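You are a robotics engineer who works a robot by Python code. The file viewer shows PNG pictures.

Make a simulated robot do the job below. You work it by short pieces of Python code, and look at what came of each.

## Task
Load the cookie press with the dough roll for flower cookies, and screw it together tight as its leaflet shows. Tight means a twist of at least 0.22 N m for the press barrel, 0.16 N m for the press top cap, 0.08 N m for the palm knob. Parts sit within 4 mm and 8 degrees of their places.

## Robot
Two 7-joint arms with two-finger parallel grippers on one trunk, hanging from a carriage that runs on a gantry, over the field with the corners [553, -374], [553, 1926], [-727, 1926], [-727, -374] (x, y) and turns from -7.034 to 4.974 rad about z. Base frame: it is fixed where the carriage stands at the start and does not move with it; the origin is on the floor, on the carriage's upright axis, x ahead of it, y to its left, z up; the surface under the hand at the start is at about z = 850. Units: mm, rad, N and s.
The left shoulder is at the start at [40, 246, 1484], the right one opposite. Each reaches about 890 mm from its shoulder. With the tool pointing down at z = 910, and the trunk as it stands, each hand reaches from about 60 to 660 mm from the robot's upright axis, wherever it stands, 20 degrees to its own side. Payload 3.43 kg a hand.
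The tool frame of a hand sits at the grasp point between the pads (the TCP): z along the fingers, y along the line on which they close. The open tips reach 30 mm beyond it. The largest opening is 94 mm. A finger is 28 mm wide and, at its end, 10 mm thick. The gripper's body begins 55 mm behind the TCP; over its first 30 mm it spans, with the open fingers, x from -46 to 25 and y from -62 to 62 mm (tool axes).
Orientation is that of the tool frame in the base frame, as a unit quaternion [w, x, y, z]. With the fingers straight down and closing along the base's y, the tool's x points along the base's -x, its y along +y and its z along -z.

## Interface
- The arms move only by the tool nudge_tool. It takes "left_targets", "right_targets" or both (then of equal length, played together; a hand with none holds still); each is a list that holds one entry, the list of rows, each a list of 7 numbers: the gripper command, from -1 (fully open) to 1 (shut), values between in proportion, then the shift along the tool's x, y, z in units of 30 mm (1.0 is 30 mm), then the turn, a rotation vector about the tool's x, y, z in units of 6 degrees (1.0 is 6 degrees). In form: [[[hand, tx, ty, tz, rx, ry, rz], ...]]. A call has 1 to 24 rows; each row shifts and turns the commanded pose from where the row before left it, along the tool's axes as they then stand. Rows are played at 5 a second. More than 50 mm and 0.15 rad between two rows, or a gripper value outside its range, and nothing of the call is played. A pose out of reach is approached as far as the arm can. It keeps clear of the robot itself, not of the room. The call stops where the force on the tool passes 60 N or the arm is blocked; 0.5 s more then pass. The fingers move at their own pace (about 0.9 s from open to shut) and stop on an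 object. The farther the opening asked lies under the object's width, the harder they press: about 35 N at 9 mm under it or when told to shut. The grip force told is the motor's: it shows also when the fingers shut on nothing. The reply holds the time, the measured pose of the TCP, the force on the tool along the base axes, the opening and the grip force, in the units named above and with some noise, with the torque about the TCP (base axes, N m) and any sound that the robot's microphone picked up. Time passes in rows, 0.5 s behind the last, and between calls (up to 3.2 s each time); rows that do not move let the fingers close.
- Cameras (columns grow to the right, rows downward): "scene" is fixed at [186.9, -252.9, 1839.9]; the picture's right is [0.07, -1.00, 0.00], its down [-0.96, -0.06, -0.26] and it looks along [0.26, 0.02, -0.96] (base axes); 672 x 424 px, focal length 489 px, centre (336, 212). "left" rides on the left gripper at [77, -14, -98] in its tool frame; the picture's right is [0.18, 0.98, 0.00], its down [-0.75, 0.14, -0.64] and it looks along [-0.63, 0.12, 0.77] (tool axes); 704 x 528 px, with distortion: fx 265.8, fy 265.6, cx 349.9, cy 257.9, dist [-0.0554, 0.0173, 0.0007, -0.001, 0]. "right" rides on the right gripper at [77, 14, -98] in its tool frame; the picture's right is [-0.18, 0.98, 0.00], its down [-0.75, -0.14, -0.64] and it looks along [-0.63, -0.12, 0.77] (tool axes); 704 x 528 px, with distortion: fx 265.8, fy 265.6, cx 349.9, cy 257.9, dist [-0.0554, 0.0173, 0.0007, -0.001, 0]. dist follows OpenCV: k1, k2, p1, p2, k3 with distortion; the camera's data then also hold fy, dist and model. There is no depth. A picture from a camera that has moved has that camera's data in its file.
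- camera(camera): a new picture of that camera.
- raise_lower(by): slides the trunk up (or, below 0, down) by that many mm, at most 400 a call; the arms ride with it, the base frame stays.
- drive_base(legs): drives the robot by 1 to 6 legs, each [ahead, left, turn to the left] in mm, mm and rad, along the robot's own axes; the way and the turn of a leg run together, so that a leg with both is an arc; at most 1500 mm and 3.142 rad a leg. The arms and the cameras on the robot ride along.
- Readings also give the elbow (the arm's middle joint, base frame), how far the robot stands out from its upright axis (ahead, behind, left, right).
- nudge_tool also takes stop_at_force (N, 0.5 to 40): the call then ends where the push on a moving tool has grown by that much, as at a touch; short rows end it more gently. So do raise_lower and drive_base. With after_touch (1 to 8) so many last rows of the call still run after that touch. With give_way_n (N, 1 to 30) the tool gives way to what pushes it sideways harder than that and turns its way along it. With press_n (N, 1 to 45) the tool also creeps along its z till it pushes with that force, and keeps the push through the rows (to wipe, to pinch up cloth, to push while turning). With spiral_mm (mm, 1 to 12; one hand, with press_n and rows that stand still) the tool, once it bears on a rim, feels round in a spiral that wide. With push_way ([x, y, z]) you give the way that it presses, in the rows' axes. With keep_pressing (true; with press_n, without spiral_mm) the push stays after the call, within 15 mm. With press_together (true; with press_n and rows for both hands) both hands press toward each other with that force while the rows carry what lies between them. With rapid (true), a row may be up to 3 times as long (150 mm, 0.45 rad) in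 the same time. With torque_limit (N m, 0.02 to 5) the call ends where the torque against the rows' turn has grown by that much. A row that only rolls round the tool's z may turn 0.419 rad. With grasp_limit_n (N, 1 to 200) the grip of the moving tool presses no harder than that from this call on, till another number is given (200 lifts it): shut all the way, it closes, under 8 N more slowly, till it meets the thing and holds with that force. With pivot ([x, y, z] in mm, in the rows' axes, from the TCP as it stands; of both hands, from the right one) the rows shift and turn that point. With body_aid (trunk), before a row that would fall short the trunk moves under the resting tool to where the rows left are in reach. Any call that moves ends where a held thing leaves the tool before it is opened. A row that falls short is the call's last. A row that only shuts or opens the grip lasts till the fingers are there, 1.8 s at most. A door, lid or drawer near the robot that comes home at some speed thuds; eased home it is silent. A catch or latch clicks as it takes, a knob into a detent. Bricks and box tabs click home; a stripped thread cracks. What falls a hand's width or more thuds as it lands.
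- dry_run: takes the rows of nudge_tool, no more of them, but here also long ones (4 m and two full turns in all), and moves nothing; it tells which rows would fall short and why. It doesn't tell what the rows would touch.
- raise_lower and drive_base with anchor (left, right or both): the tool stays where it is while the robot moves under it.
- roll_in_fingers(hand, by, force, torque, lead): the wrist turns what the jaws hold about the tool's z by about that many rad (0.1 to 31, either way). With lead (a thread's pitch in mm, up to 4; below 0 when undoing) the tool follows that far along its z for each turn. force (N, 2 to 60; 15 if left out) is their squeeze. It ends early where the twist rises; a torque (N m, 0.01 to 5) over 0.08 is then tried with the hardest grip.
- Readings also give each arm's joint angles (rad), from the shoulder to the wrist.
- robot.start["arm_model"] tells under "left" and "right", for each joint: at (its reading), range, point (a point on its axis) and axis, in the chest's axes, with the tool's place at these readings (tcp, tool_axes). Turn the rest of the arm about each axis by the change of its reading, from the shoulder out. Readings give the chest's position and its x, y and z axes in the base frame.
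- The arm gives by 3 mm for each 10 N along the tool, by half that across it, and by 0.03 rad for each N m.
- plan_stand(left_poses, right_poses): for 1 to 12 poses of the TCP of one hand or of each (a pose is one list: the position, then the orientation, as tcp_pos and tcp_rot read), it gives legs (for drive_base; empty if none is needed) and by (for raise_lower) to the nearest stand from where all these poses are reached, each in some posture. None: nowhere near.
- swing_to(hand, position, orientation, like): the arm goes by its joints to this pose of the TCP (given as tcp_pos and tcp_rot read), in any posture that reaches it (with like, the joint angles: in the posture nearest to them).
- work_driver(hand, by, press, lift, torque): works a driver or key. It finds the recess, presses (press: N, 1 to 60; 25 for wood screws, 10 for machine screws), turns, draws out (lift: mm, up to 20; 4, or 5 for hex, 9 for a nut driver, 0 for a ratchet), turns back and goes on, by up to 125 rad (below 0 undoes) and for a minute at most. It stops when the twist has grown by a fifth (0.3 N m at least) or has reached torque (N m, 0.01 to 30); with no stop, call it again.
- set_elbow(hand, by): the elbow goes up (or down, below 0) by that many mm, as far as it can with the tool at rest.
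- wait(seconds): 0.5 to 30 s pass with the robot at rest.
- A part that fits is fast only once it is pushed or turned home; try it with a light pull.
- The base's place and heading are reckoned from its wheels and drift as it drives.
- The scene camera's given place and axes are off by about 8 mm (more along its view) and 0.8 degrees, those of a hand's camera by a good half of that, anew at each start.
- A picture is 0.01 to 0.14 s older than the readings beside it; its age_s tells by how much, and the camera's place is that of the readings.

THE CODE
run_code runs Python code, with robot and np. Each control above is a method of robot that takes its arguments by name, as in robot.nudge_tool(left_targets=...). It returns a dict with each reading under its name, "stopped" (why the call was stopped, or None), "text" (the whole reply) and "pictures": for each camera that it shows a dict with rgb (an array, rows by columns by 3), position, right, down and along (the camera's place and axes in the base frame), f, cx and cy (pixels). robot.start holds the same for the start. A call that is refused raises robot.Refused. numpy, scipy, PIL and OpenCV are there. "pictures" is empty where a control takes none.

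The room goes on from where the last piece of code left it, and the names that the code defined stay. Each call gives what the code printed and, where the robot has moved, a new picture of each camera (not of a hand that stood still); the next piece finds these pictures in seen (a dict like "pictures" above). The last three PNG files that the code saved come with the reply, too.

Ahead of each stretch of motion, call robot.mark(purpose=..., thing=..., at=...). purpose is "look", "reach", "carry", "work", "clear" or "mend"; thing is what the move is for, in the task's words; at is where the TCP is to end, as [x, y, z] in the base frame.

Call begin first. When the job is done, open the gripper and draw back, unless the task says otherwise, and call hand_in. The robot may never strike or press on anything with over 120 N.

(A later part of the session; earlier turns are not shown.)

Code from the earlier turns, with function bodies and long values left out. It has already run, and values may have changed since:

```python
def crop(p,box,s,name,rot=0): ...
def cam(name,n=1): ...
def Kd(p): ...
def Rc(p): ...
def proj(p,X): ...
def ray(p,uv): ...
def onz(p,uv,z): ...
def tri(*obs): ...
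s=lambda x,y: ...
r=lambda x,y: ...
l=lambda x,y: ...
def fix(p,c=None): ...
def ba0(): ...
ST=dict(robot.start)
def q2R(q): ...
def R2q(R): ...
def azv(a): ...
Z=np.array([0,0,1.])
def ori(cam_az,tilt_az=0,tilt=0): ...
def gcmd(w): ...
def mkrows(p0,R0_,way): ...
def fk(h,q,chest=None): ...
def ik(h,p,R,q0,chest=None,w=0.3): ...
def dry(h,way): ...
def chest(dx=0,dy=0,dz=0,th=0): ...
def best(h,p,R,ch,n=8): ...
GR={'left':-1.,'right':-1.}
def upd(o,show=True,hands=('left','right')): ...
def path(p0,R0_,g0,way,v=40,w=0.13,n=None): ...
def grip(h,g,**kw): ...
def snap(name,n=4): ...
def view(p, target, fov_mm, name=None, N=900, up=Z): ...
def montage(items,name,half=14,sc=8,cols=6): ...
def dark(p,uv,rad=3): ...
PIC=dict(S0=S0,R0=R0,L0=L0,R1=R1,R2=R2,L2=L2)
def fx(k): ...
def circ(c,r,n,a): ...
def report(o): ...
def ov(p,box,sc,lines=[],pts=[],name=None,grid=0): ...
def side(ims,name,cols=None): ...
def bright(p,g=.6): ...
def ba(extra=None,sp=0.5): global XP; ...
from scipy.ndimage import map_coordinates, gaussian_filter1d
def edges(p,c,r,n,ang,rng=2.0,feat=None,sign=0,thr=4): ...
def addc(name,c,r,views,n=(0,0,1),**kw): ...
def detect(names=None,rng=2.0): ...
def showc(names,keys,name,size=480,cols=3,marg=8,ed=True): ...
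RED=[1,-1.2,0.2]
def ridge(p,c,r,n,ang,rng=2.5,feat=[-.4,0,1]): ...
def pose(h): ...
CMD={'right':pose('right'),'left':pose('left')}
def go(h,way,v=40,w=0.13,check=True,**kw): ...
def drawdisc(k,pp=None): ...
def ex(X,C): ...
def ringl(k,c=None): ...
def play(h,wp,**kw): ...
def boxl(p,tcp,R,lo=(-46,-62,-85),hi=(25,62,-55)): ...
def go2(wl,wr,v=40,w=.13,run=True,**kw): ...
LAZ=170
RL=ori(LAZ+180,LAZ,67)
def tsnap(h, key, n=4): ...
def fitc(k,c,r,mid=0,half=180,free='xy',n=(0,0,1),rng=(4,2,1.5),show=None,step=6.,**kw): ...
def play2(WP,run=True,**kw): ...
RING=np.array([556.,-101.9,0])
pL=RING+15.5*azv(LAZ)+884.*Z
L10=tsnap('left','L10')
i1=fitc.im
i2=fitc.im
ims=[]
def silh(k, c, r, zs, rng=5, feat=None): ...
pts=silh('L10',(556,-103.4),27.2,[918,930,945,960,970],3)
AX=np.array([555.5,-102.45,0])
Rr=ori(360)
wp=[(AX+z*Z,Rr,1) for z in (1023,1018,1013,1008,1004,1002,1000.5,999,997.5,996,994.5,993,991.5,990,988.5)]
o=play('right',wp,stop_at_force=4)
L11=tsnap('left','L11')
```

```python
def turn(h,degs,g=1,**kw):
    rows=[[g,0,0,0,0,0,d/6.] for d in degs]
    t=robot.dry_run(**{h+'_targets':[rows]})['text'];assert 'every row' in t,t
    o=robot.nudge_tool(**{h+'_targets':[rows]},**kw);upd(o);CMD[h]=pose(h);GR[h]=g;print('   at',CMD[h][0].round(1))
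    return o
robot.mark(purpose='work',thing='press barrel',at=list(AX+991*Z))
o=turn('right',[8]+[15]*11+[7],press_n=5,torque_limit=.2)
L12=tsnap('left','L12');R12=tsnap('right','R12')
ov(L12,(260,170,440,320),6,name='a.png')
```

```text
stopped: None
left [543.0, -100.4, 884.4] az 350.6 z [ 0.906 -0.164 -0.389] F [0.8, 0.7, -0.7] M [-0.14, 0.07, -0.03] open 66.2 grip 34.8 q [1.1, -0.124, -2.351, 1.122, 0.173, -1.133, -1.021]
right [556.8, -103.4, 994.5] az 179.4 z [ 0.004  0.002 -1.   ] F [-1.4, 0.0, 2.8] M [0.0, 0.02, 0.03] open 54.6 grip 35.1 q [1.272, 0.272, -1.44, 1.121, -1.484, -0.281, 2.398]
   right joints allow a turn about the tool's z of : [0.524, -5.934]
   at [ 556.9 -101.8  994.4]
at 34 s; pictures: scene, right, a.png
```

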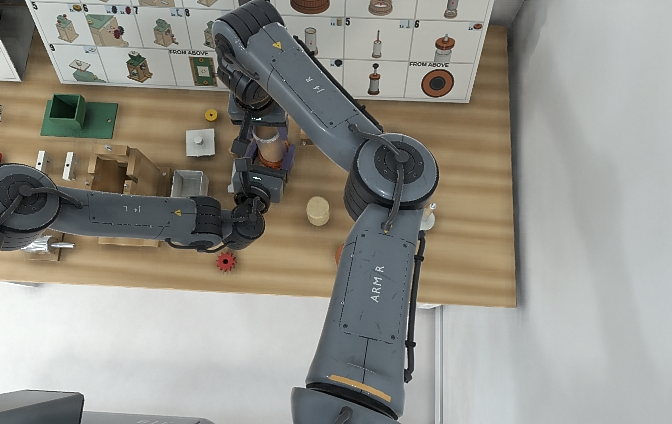

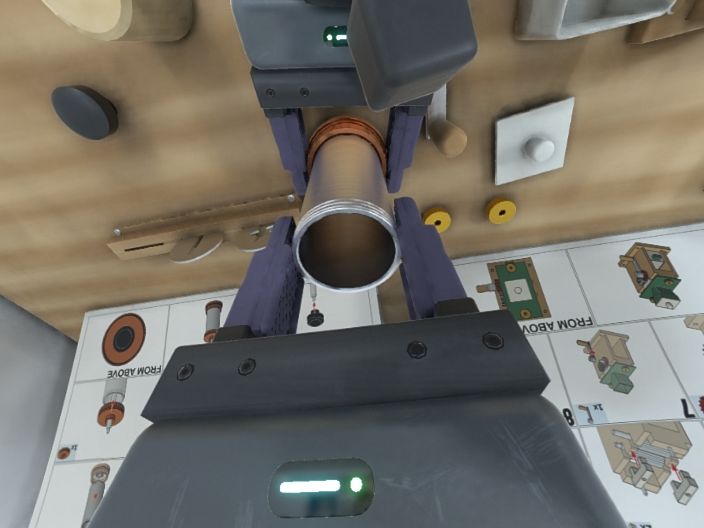

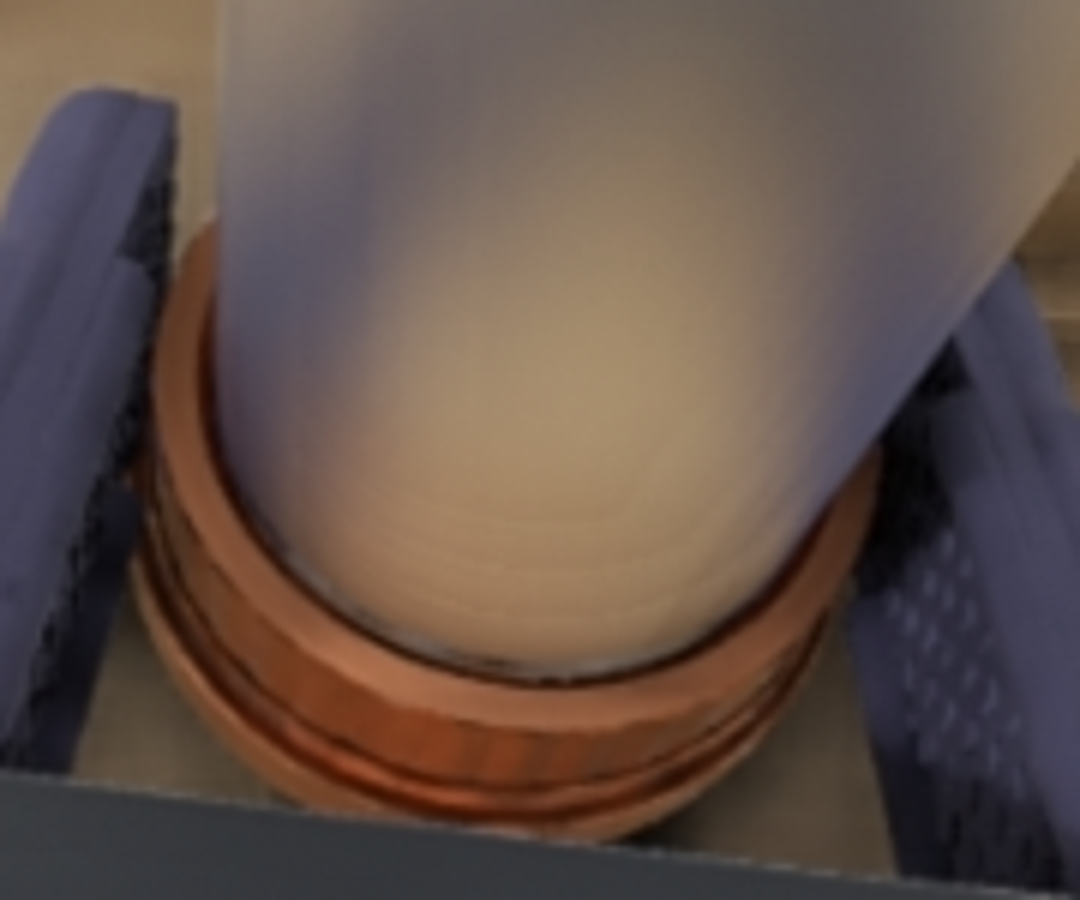

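```python
o=robot.roll_in_fingers(hand='right',by=10,force=15,torque=.33,lead=3);print(o['text']);upd(o,False);CMD['right']=pose('right');GR['right']=gcmd(ST['right_opening'])
L13=tsnap('left','L13');R13=tsnap('right','R13')
ov(L13,(260,170,440,320),6,name='a.png')
```

```text
time: 74.8
left_tcp_pos: [542.9, -100.3, 884.6]
left_tcp_rot: [0.05, 0.83, -0.071, 0.551]
left_ft_force: [0.4, 1.0, 0.1]
left_moment: [-0.13, 0.07, 0.03]
left_opening: 66.2
left_grasp_force: 34.8
left_joint angles: [1.1, -0.124, -2.351, 1.121, 0.173, -1.133, -1.021]
left_elbow: [326.3, 181.5, 1215.6]
right_tcp_pos: [557.2, -102.8, 989.8]
right_tcp_rot: [-0.004, 0.312, 0.95, 0.0]
right_ft_force: [-2.8, -0.2, 3.8]
right_moment: [0.02, 0.11, 0.02]
right_opening: 54.6
right_grasp_force: 13.4
right_joint angles: [1.283, 0.264, -1.47, 1.096, -1.464, -0.251, 3.009]
right_elbow: [363.3, -304.1, 1293.1]
trunk travel left (down, up): [-538.0, 243.0]
robot x, y, heading: [3.2, -0.6, -0.0]
stands out: [636.0, 94.0, 310.0, 380.0]
chest position: [-0.2, -0.5, 1385.7]
chest axes: [[1.0, 0.0, -0.0001], [0.0, 1.0, -0.0001], [0.0001, 0.0001, 1.0]]
fingers rolled: 6.615
strokes: 9
stopped: the arm has no room for the strokes
at 75 s; pictures: scene, right, a.png
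```

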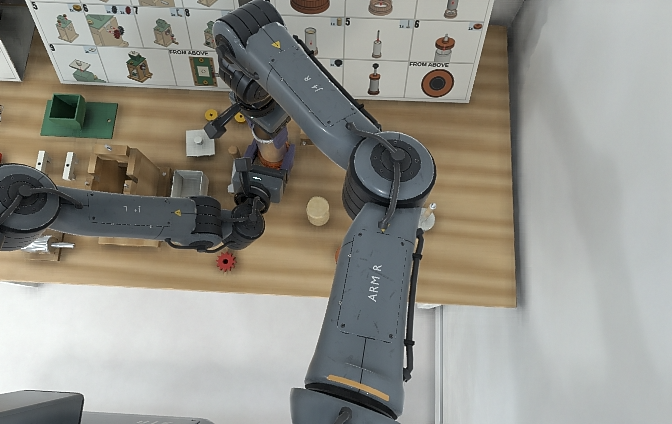

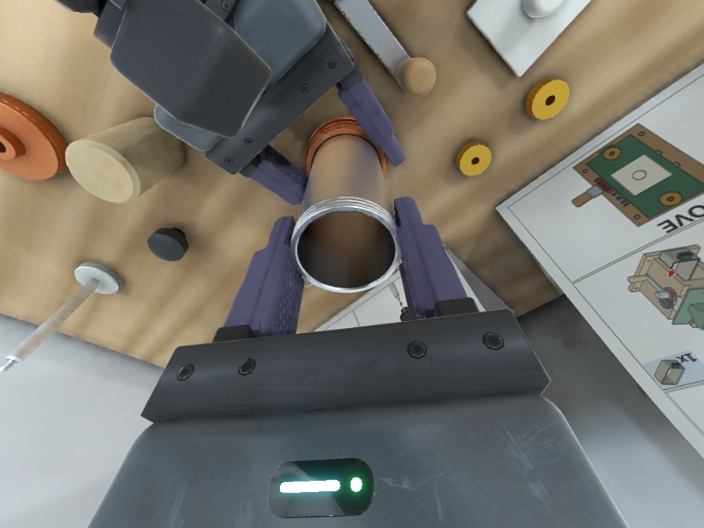

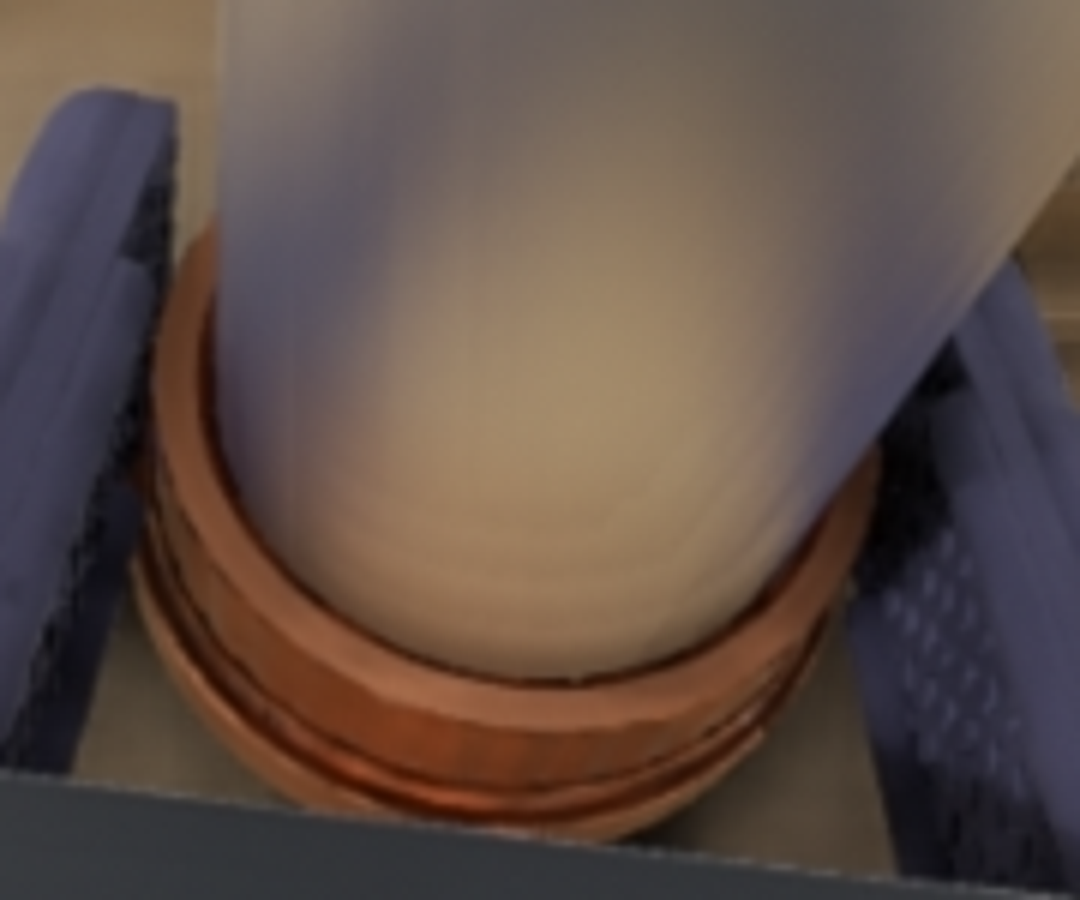

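```python
for k in ('R8','R12','R13'):
    t=PIC[k]['tcp'];x=fitc(k,t-[0,0,4.5],24.2,feat=[0,0,1],sign=1,free='xyz');print(PIC[k]['R'].T@(x[:3]-t))
p0,R0c=CMD['right'];g=gcmd(68)
wp=[(p0,R0c,g)]+path(p0,R0c,g,[(p0+[-.4,0,0],ori(235)),(p0+[-.8,0,0],ori(325))],w=.33)
o=play('right',wp)
R14=tsnap('right','R14');t=R14['tcp'];x=fitc('R14',t-[0,0,4.5],24.2,feat=[0,0,1],sign=1,free='xyz',show='a.png');print(R14['R'].T@(x[:3]-t))
```

```text
R8 xyz [ 376.6  -115.35  967.11   24.2 ] n 60 rms 0.29
[-0.153  0.191  5.885]
R12 xyz [ 556.82 -101.49  988.79   24.2 ] n 58 rms 0.27
[0.149 0.283 5.634]
R13 xyz [ 557.49 -101.93  985.52   24.2 ] n 58 rms 0.24
[1.445 0.17  4.784]
stopped: None
right [557.0, -103.5, 990.8] az 324.8 z [ 0. -0. -1.] F [0.6, 0.3, 0.5] M [-0.02, 0.0, 0.01] open 68.6 grip 0.0 q [1.667, 0.175, -2.218, 1.279, -0.986, 0.265, 0.194]
   right joints allow a turn about the tool's z of : [3.142, -3.316]
   at [ 556.6 -103.3  990.6] err [-1.1 -0.3  0.3] chest z 1385.2
R14 xyz [ 557.7  -103.22  985.49   24.2 ] n 60 rms 0.30
[0.097 0.266 4.803]
at 78 s; pictures: scene, right, a.png
```

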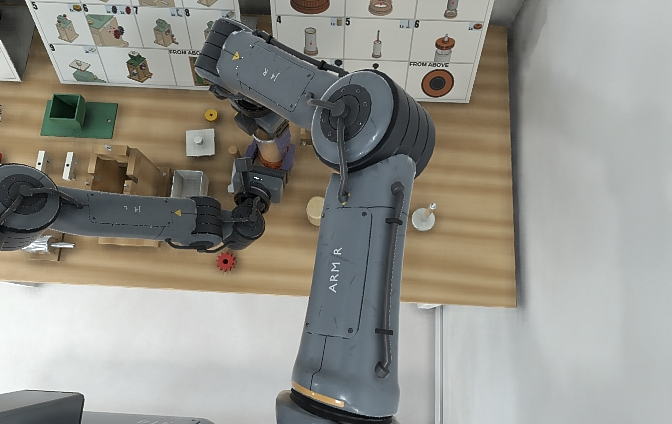

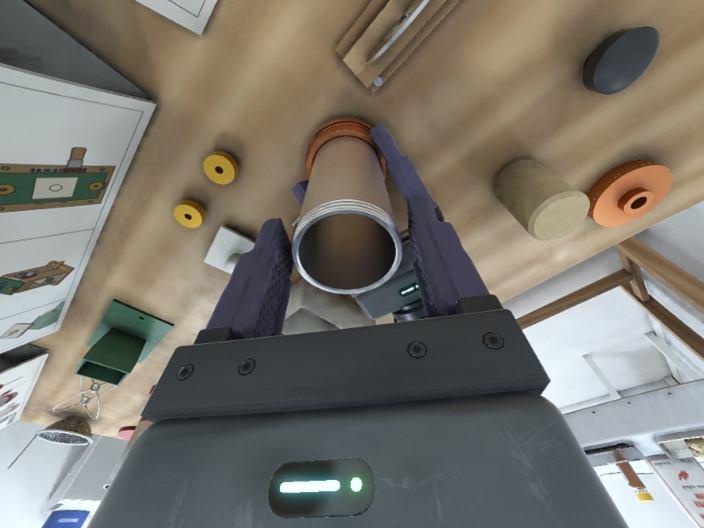

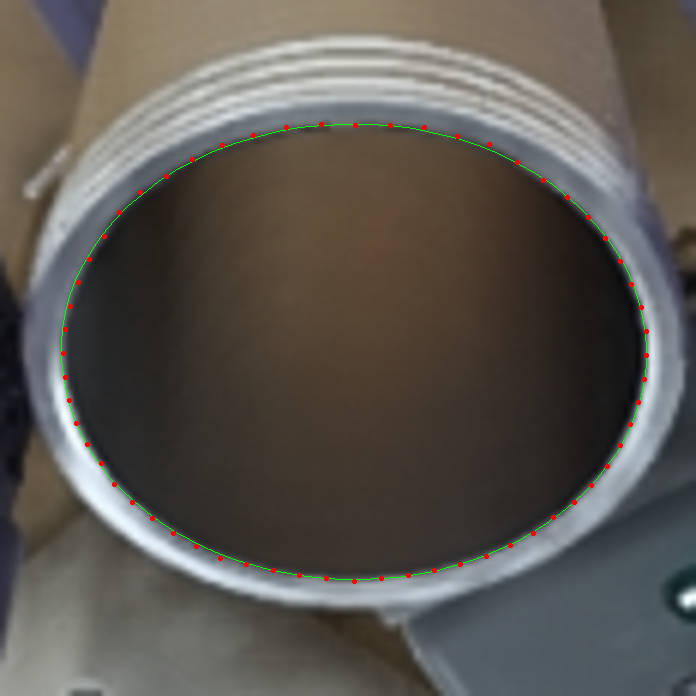

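```python
o=grip('right',1,grasp_limit_n=9)
def turn(h,degs,g=1,lead=0,**kw):
    rows=[[g,0,0,lead*d/360/30,0,0,d/6.] for d in degs]
    t=robot.dry_run(**{h+'_targets':[rows]})['text'];assert 'every row' in t,t
    o=robot.nudge_tool(**{h+'_targets':[rows]},**kw);upd(o);CMD[h]=pose(h);GR[h]=g;print('   at',CMD[h][0].round(1))
    return o
o=turn('right',[4]*24,lead=3,torque_limit=.3)
```

```text
stopped: None
right [557.1, -103.5, 990.7] az 324.5 z [-0.003 -0.001 -1.   ] F [-1.5, 0.4, -0.4] M [0.03, 0.03, -0.01] open 54.2 grip 10.6 q [1.667, 0.176, -2.217, 1.278, -0.986, 0.264, 0.201]
   left_mean force : [0.17, -0.08, -0.08]
   right_mean force : [-0.1, 0.0, 0.23]
   right joints allow a turn about the tool's z of : [3.142, -3.316]
stopped: None
left [542.3, -100.5, 884.8] az 350.1 z [ 0.908 -0.159 -0.388] F [0.0, 0.4, 2.6] M [-0.01, -0.03, 0.03] open 66.2 grip 34.3 q [1.098, -0.127, -2.354, 1.117, 0.175, -1.136, -1.021]
right [555.7, -104.0, 989.0] az 228.5 z [-0.005  0.002 -1.   ] F [0.1, -0.2, -2.0] M [0.03, 0.01, 0.01] open 54.3 grip 10.2 q [1.478, 0.257, -1.857, 1.196, -1.25, 0.033, 1.681]
   right joints allow a turn about the tool's z of : [1.396, -5.061]
   at [ 555.7 -103.   989.8]
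at 86 s; pictures: scene, right
```

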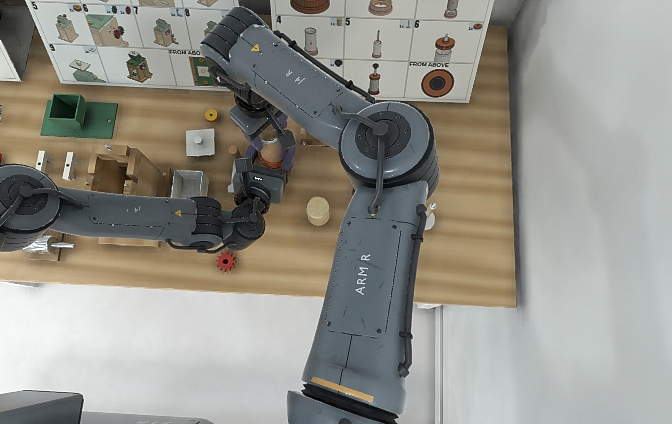

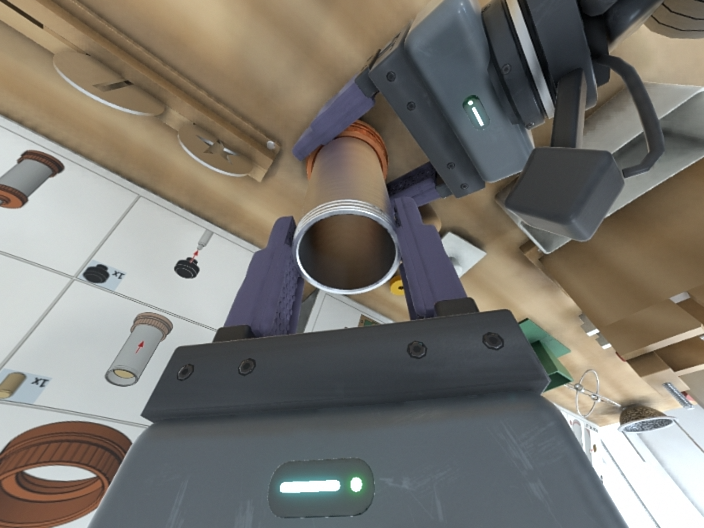

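```python
o=turn('right',[4]*18,lead=4,torque_limit=.3)
L15=tsnap('left','L15');R15=tsnap('right','R15')
t=R15['tcp'];x=fitc('R15',t-[0,0,4.5],24.2,feat=[0,0,1],sign=1,free='xyz');print(R15['R'].T@(x[:3]-t))
ov(L15,(260,170,440,320),6,name='a.png')
```

```text
stopped: None
left [542.8, -100.3, 884.7] az 349.8 z [ 0.907 -0.167 -0.385] F [-0.5, 0.6, 2.5] M [-0.12, -0.04, -0.23] open 66.2 grip 34.3 q [1.101, -0.126, -2.361, 1.119, 0.178, -1.131, -1.021]
right [556.4, -103.6, 988.8] az 157.0 z [-0.003  0.005 -1.   ] F [-0.3, -0.6, 0.1] M [0.1, 0.0, 0.27] open 54.4 grip 10.8 q [1.417, 0.267, -1.744, 1.169, -1.316, -0.049, 2.88]
   right joints allow a turn about the tool's z of : [0.175, -6.283]
   at [ 556.6 -103.   988.6]
R15 xyz [ 557.05 -102.95  983.12   24.2 ] n 56 rms 0.15
[-0.388  0.242  5.448]
at 90 s; pictures: scene, right, a.png
```

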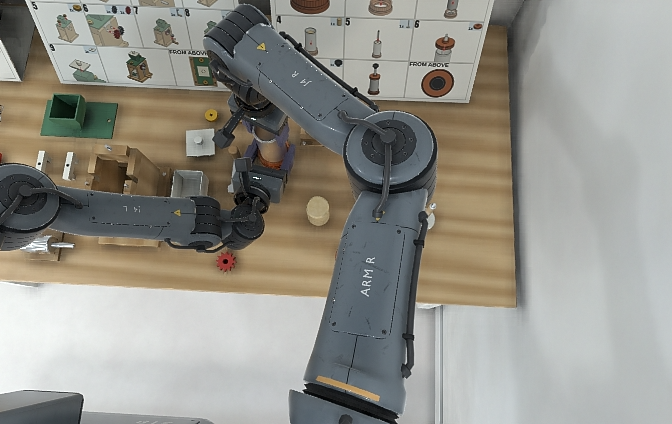

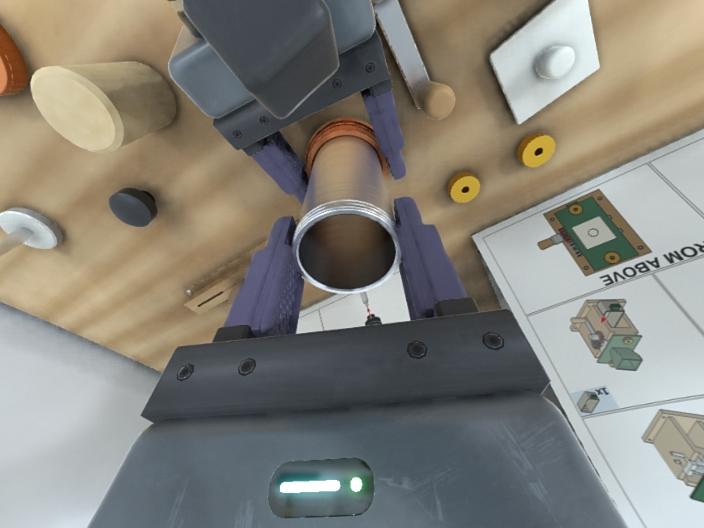

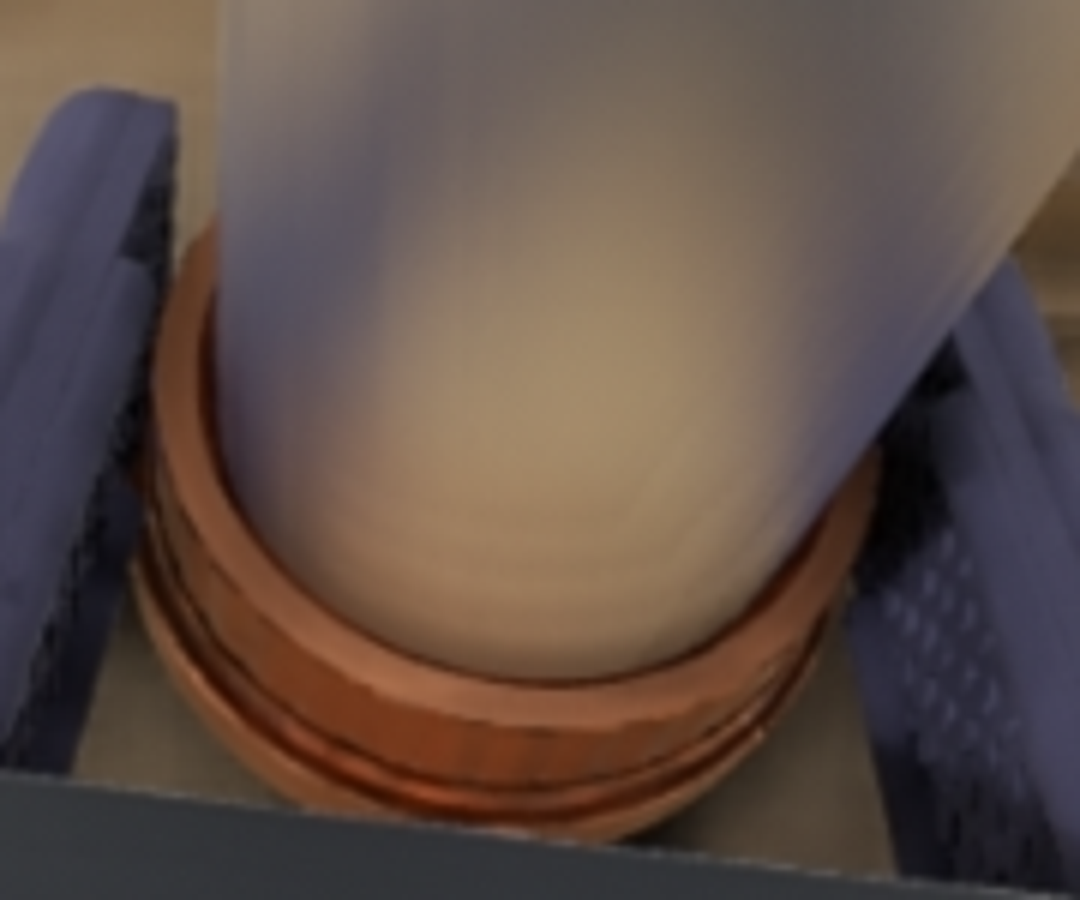

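```python
o=turn('right',[1,1,1],torque_limit=.15);print(o['text'])
```

```text
stopped: None
left [542.3, -100.2, 885.3] az 349.8 z [ 0.907 -0.167 -0.385] F [0.3, 0.4, 2.9] M [-0.02, -0.07, -0.21] open 66.2 grip 34.9 q [1.101, -0.127, -2.36, 1.121, 0.178, -1.133, -1.021]
right [555.4, -103.0, 990.0] az 154.1 z [-0.003  0.005 -1.   ] F [1.1, 0.7, -2.8] M [0.08, 0.04, 0.19] open 54.8 grip 11.7 q [1.412, 0.271, -1.731, 1.173, -1.323, -0.058, 2.93]
   right joints allow a turn about the tool's z of : [0.0, -6.283]
   at [ 555.9 -102.2  990.3]
time: 90.7
left_tcp_pos: [542.3, -100.2, 885.3]
left_tcp_rot: [0.051, 0.829, -0.075, 0.552]
left_ft_force: [0.3, 0.4, 2.9]
left_moment: [-0.02, -0.07, -0.21]
left_opening: 66.2
left_grasp_force: 34.9
left_joint angles: [1.101, -0.127, -2.36, 1.121, 0.178, -1.133, -1.021]
left_elbow: [327.8, 182.5, 1216.8]
right_tcp_pos: [555.4, -103.0, 990.0]
right_tcp_rot: [-0.002, 0.224, 0.974, 0.002]
right_ft_force: [1.1, 0.7, -2.8]
right_moment: [0.08, 0.04, 0.19]
right_opening: 54.8
right_grasp_force: 11.7
right_joint angles: [1.412, 0.271, -1.731, 1.173, -1.323, -0.058, 2.93]
right_elbow: [368.7, -307.1, 1327.7]
right joints allow a turn about the tool's z of: [0.0, -6.283]
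trunk travel left (down, up): [-539.0, 242.0]
robot x, y, heading: [3.2, -0.6, -0.0]
stands out: [618.0, 94.0, 310.0, 384.0]
chest position: [-0.1, -0.1, 1384.9]
chest axes: [[1.0, 0.0, -0.0002], [0.0, 1.0, -0.0001], [0.0002, 0.0001, 1.0]]
at 91 s; pictures: scene, right
```

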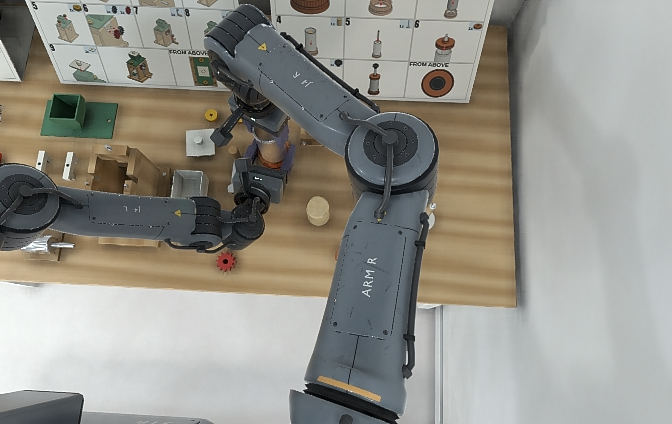

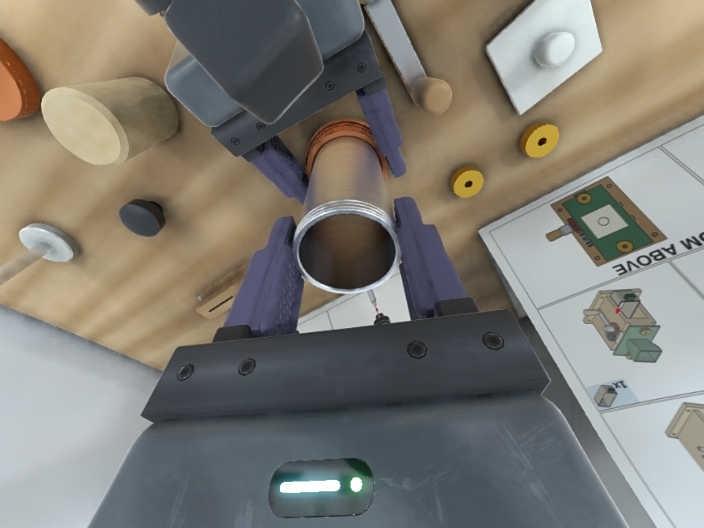

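```python
R16=tsnap('right','R16');L16=tsnap('left','L16')
side([ov(PIC[k],(285,185,410,300),6) for k in('R13','R14','R15','R16')],'a.png',2)
side([ov(PIC[k],(275,220,415,315),5) for k in('L12','L13','L15','L16')],'b.png',2)
```

```text
at 91 s; pictures: a.png, b.png
```

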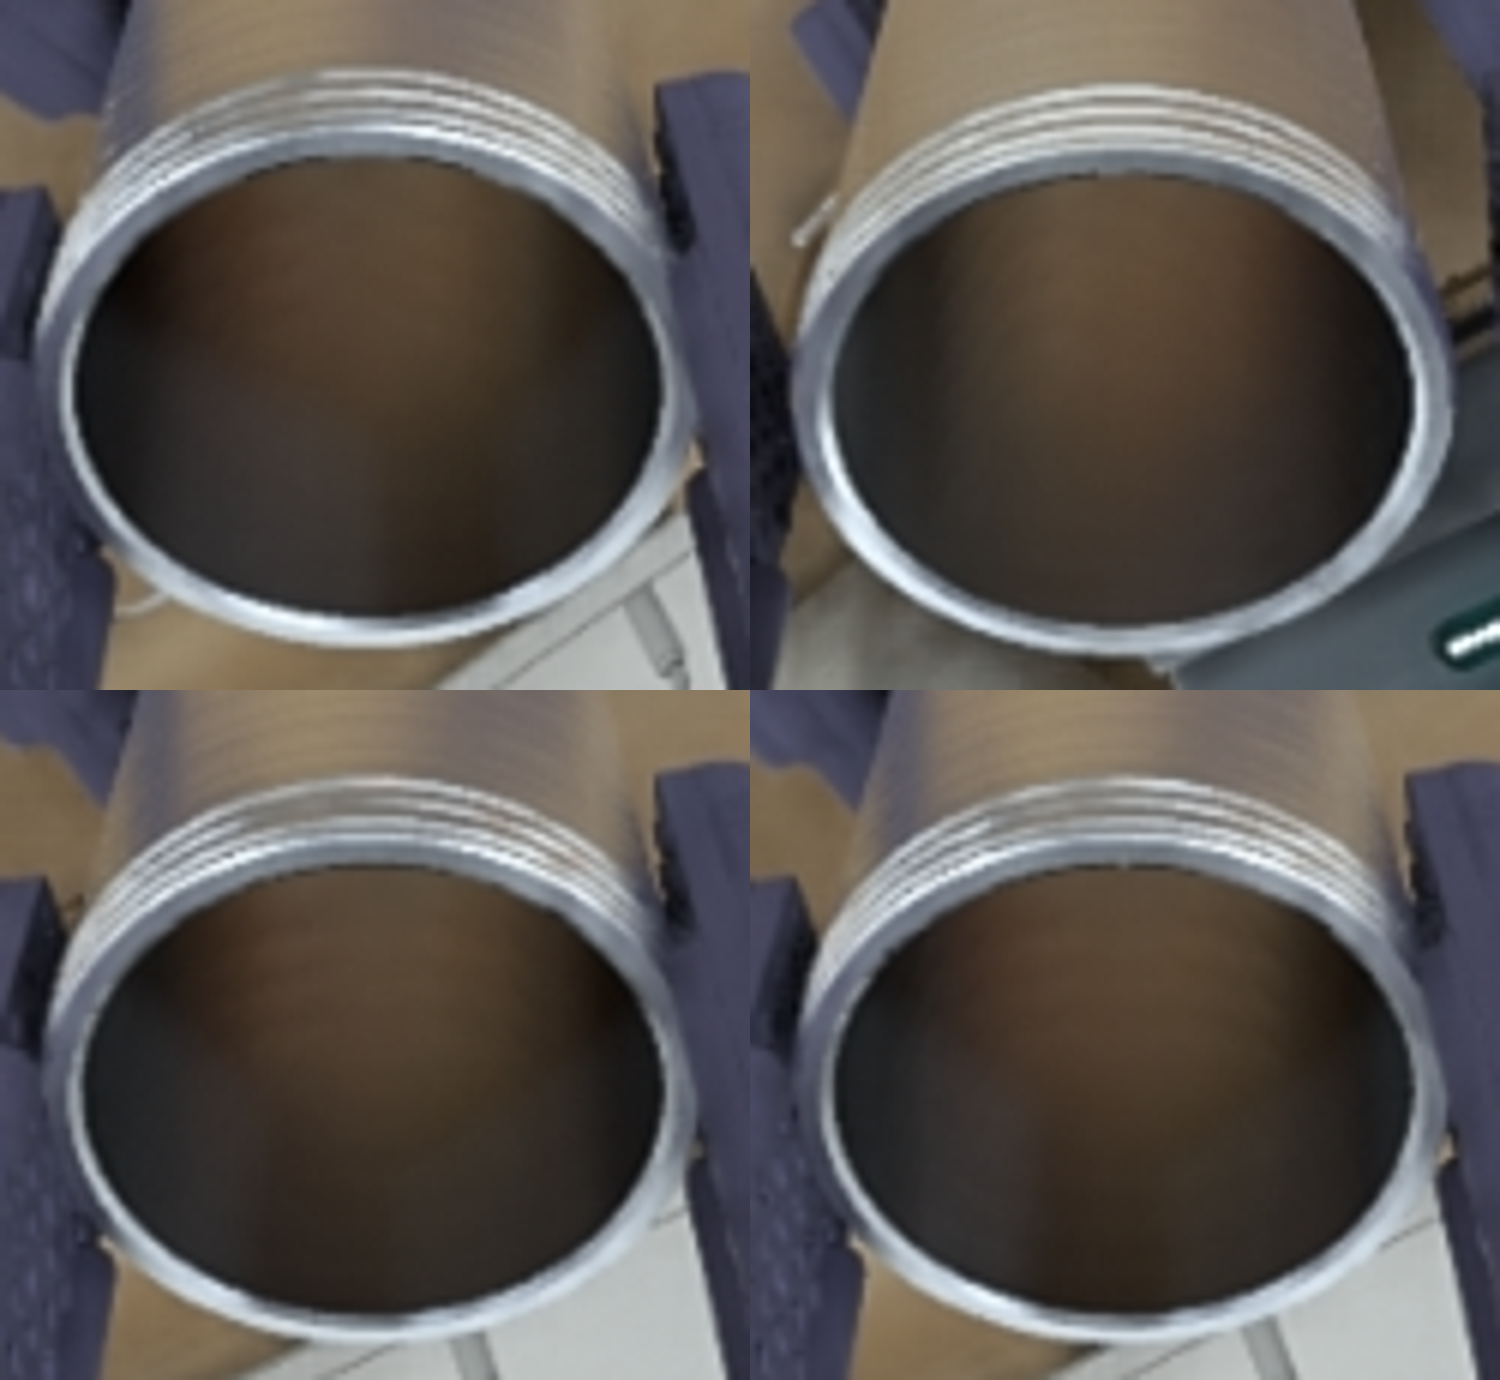

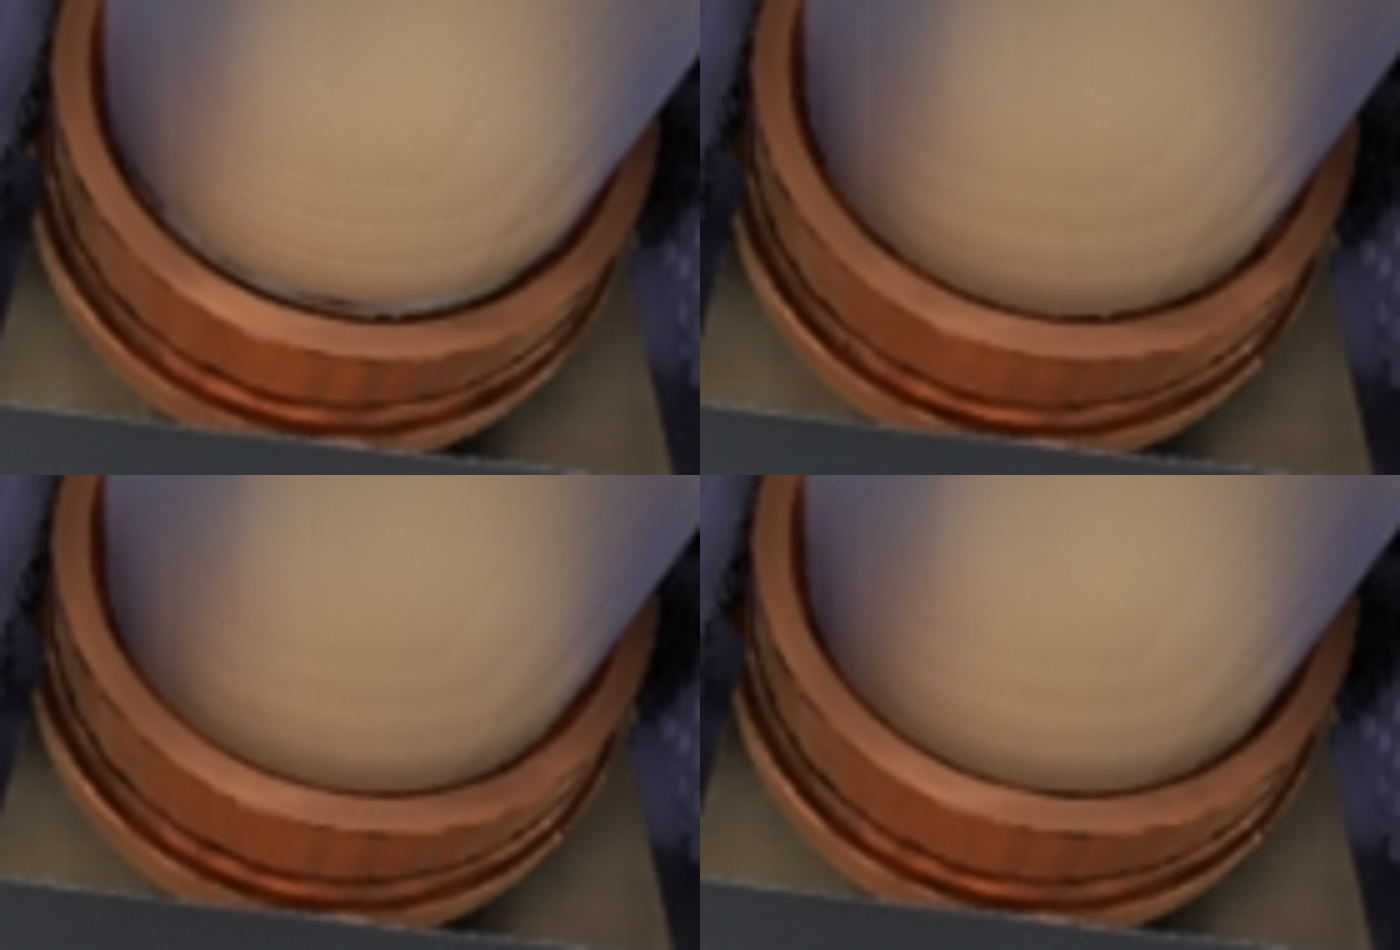

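```python
p0,R0c=CMD['right'];g=gcmd(68)
wp=[(p0,R0c,g)]+path(p0,R0c,g,[(p0,ori(250))],w=.33)
o=play('right',wp)
o=grip('right',1,grasp_limit_n=25);print(ST['left_moment'])
o=turn('right',[1.5]*24,lead=3,torque_limit=.34)
L17=tsnap('left','L17')
side([ov(PIC[k],(275,220,415,315),5) for k in('L16','L17')],'b.png',2)
```

```text
stopped: None
right [555.7, -103.3, 989.8] az 249.2 z [ 0.003 -0.008 -1.   ] F [-0.3, 0.0, 0.7] M [0.01, 0.02, -0.01] open 68.0 grip 0.0 q [1.576, 0.223, -2.042, 1.244, -1.129, 0.145, 1.414]
   right joints allow a turn about the tool's z of : [1.745, -4.712]
   at [ 556.1 -103.2  989.4] err [ 0.2 -1.  -0.9] chest z 1385.9
stopped: None
right [555.7, -103.2, 989.8] az 249.5 z [ 0.002 -0.006 -1.   ] F [0.0, 0.1, -0.2] M [-0.01, 0.02, 0.0] open 54.4 grip 20.3 q [1.576, 0.223, -2.042, 1.243, -1.129, 0.147, 1.414]
   left_mean force : [-0.41, 0.27, 0.46]
   right_mean force : [-0.18, -0.26, 0.22]
   right joints allow a turn about the tool's z of : [1.745, -4.712]
[-0.07, 0.02, 0.0]
stopped: stopped in row 3 (right hand): the torque grew by the amount asked; the commanded pose is now the measured one
left [542.8, -99.7, 885.1] az 350.3 z [ 0.906 -0.168 -0.388] F [-0.1, -0.3, -0.1] M [-0.06, -0.02, 0.07] open 66.2 grip 34.9 q [1.103, -0.124, -2.358, 1.124, 0.178, -1.129, -1.019]
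right [556.2, -104.2, 989.7] az 247.2 z [ 0.002 -0.006 -1.   ] F [-0.7, 0.6, 0.0] M [0.03, -0.01, -0.1] open 54.4 grip 20.8 q [1.571, 0.223, -2.032, 1.237, -1.138, 0.141, 1.443]
   right joints allow a turn about the tool's z of : [1.745, -4.712]
   stopped in row 3 (right hand) : the torque grew by the amount asked; the commanded pose is now the measured one
   at [ 556.2 -102.8  989.6]
at 96 s; pictures: scene, right, b.png
```

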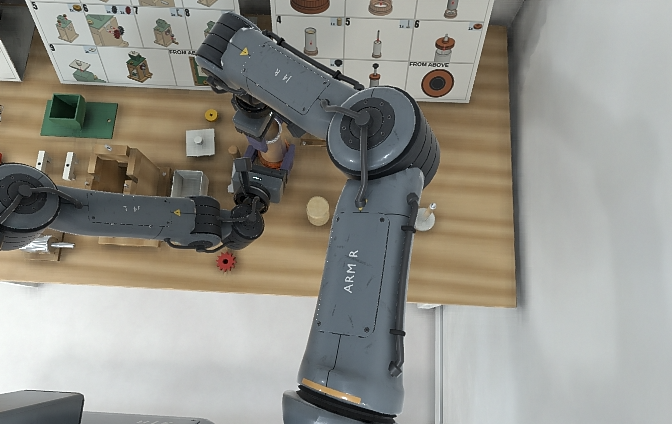

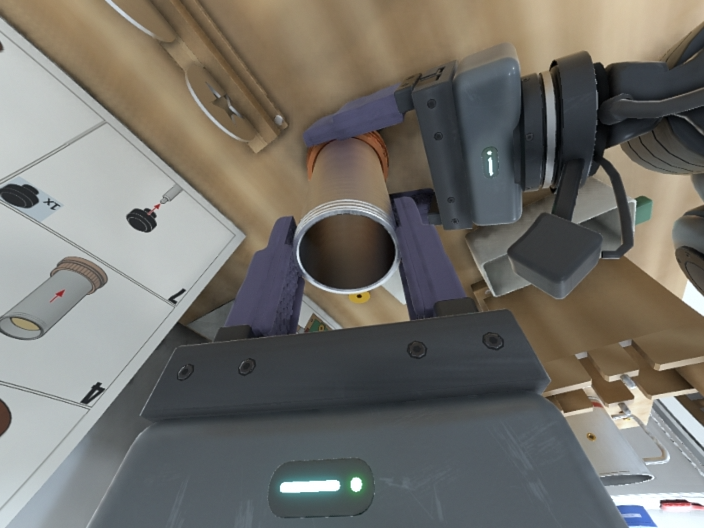

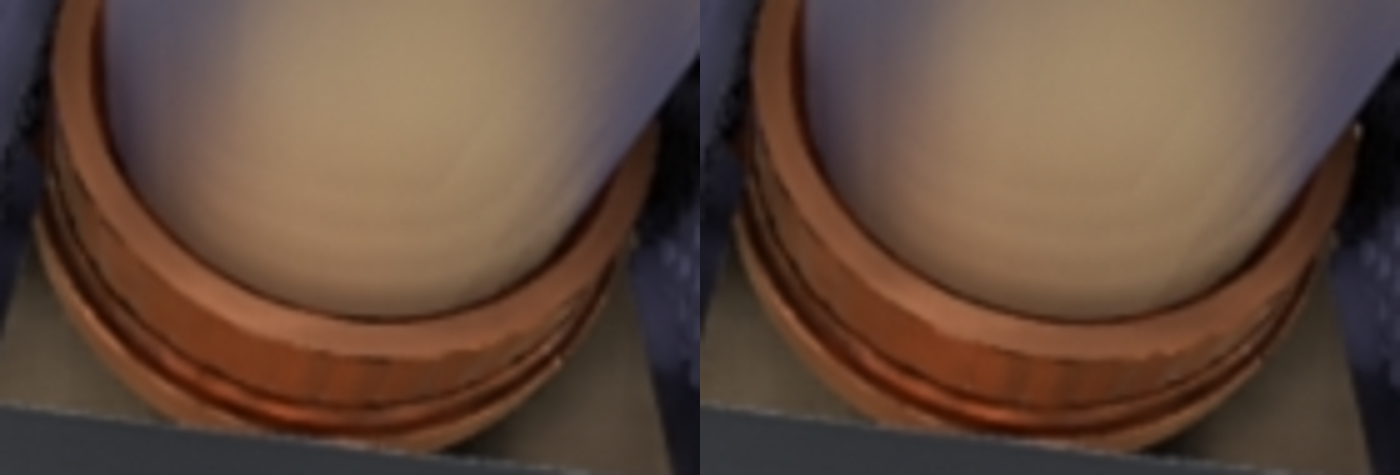

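```python
R17=tsnap('right','R17');t=R17['tcp'];x=fitc('R17',t-[0,0,5],24.2,feat=[0,0,1],sign=1,free='xyz');print(R17['R'].T@(x[:3]-t))
DO=np.array([425.6,-204.4,0])
p0,R0c=CMD['right'];g=gcmd(68)
robot.mark(purpose='reach',thing='dough roll',at=list(DO+940*Z))
wp=[(p0,R0c,g)]+path(p0,R0c,g,[(p0+38*Z,ori(252)),((545,-165,1035),ori(260)),((475,-203,1015),ori(260)),(DO+968*Z,ori(260),gcmd(64))],v=30)
o=play('right',wp)
R18=tsnap('right','R18');L18=tsnap('left','L18')
x=fitc('R18',DO+918.3*Z,21.4,half=90,feat=[.5,.5,-.3],sign=-1,free='xy',show='a.png')
```

```text
R17 xyz [ 556.12 -102.3   984.06   24.2 ] n 59 rms 0.27
[-0.438  0.237  5.518]
stopped: None
right [427.3, -207.6, 969.0] az 260.3 z [ 0.002 -0.006 -1.   ] F [-0.7, 0.3, -0.1] M [0.03, -0.02, -0.02] open 64.3 grip 0.1 q [1.614, 0.649, -2.129, 1.866, -1.052, -0.119, 1.346]
   right joints allow a turn about the tool's z of : [1.745, -4.363]
   at [ 426.5 -206.6  969.4] err [ 0.9 -2.2  1.4] chest z 1384.4
R18 xy [ 424.68 -202.11  918.3    21.4 ] n 26 rms 0.55
at 100 s; pictures: scene, right, a.png
```

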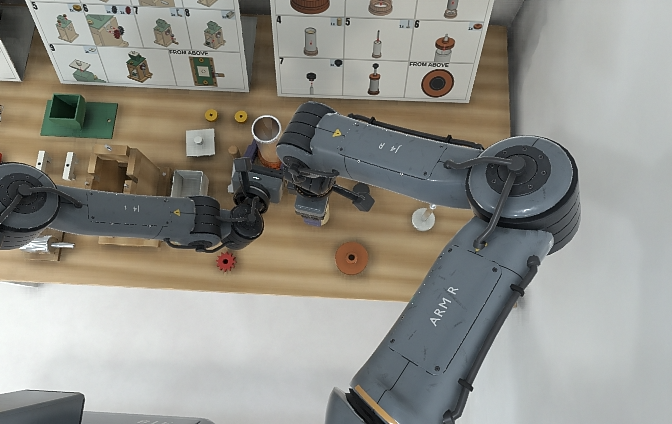

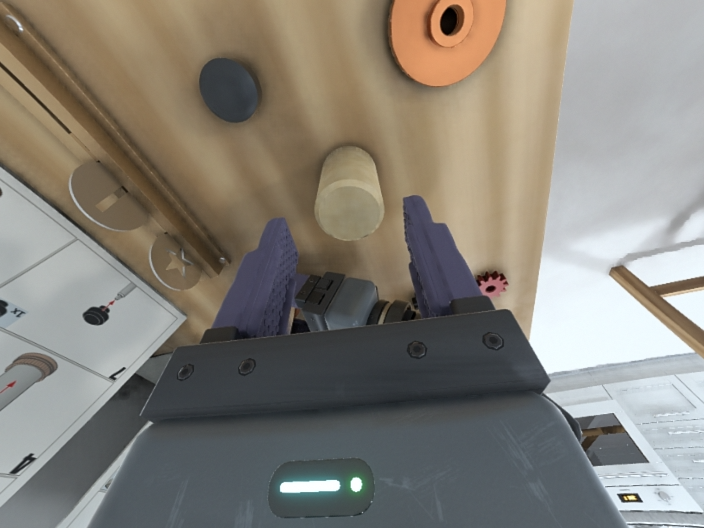

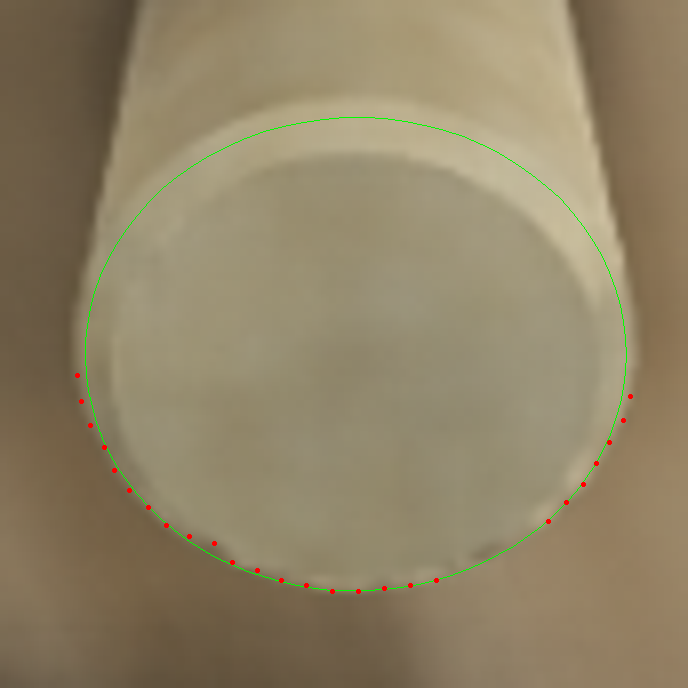

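```python
CMD['right']=(CMD['right'][0]+[.9,-2.2,1.0],CMD['right'][1])
o=go('right',[(DO+938.5*Z,ori(260))],v=15)
o=grip('right',1,grasp_limit_n=10)
R19=tsnap('right','R19')
assert 40<ST['right_opening']<47
AX=np.array([556.2,-102.6,0])
robot.mark(purpose='carry',thing='dough roll',at=list(AX+1016*Z))
o=go('right',[(DO+965*Z,ori(260)),((490,-200,1050),ori(265)),((548,-160,1088),ori(270)),(AX+1082*Z,ori(270))],v=28)
R20=tsnap('right','R20');L20=tsnap('left','L20')
side([ov(PIC[k],(285,120,410,280),6) for k in('R19','R20')],'a.png')
```

```text
stopped: None
right [426.4, -204.7, 937.0] az 260.3 z [ 0.002 -0.009 -1.   ] F [0.5, 0.9, 0.2] M [-0.01, 0.0, 0.02] open 64.3 grip 0.1 q [1.545, 0.621, -2.142, 1.805, -1.007, -0.154, 1.316]
   right joints allow a turn about the tool's z of : [1.745, -4.363]
   at [ 425.9 -203.5  936.5] err [ 0.3  0.9 -2. ] [-0.28 -0.09  0.38] chest z 1384.4
stopped: None
right [426.3, -204.7, 936.8] az 260.3 z [ 0.002 -0.009 -1.   ] F [0.2, -0.7, 0.4] M [0.01, 0.03, -0.02] open 44.3 grip 9.5 q [1.545, 0.621, -2.142, 1.805, -1.005, -0.154, 1.316]
   left_mean force : [-0.22, 0.26, -0.45]
   right_mean force : [0.07, -0.06, -0.06]
   right joints allow a turn about the tool's z of : [1.745, -4.363]
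stopped: None
right [556.2, -102.2, 1081.6] az 270.2 z [-0.     0.003 -1.   ] F [0.4, 0.3, -1.0] M [0.02, 0.02, 0.0] open 44.3 grip 9.4 q [1.763, 0.26, -2.021, 1.374, -1.213, 0.258, 1.115]
   right joints allow a turn about the tool's z of : [1.92, -4.363]
   at [ 555.5 -100.4 1081.4] err [-0.7  2.2 -0.6] [0.08 0.07 0.22] chest z 1384.5
at 106 s; pictures: scene, right, a.png
```

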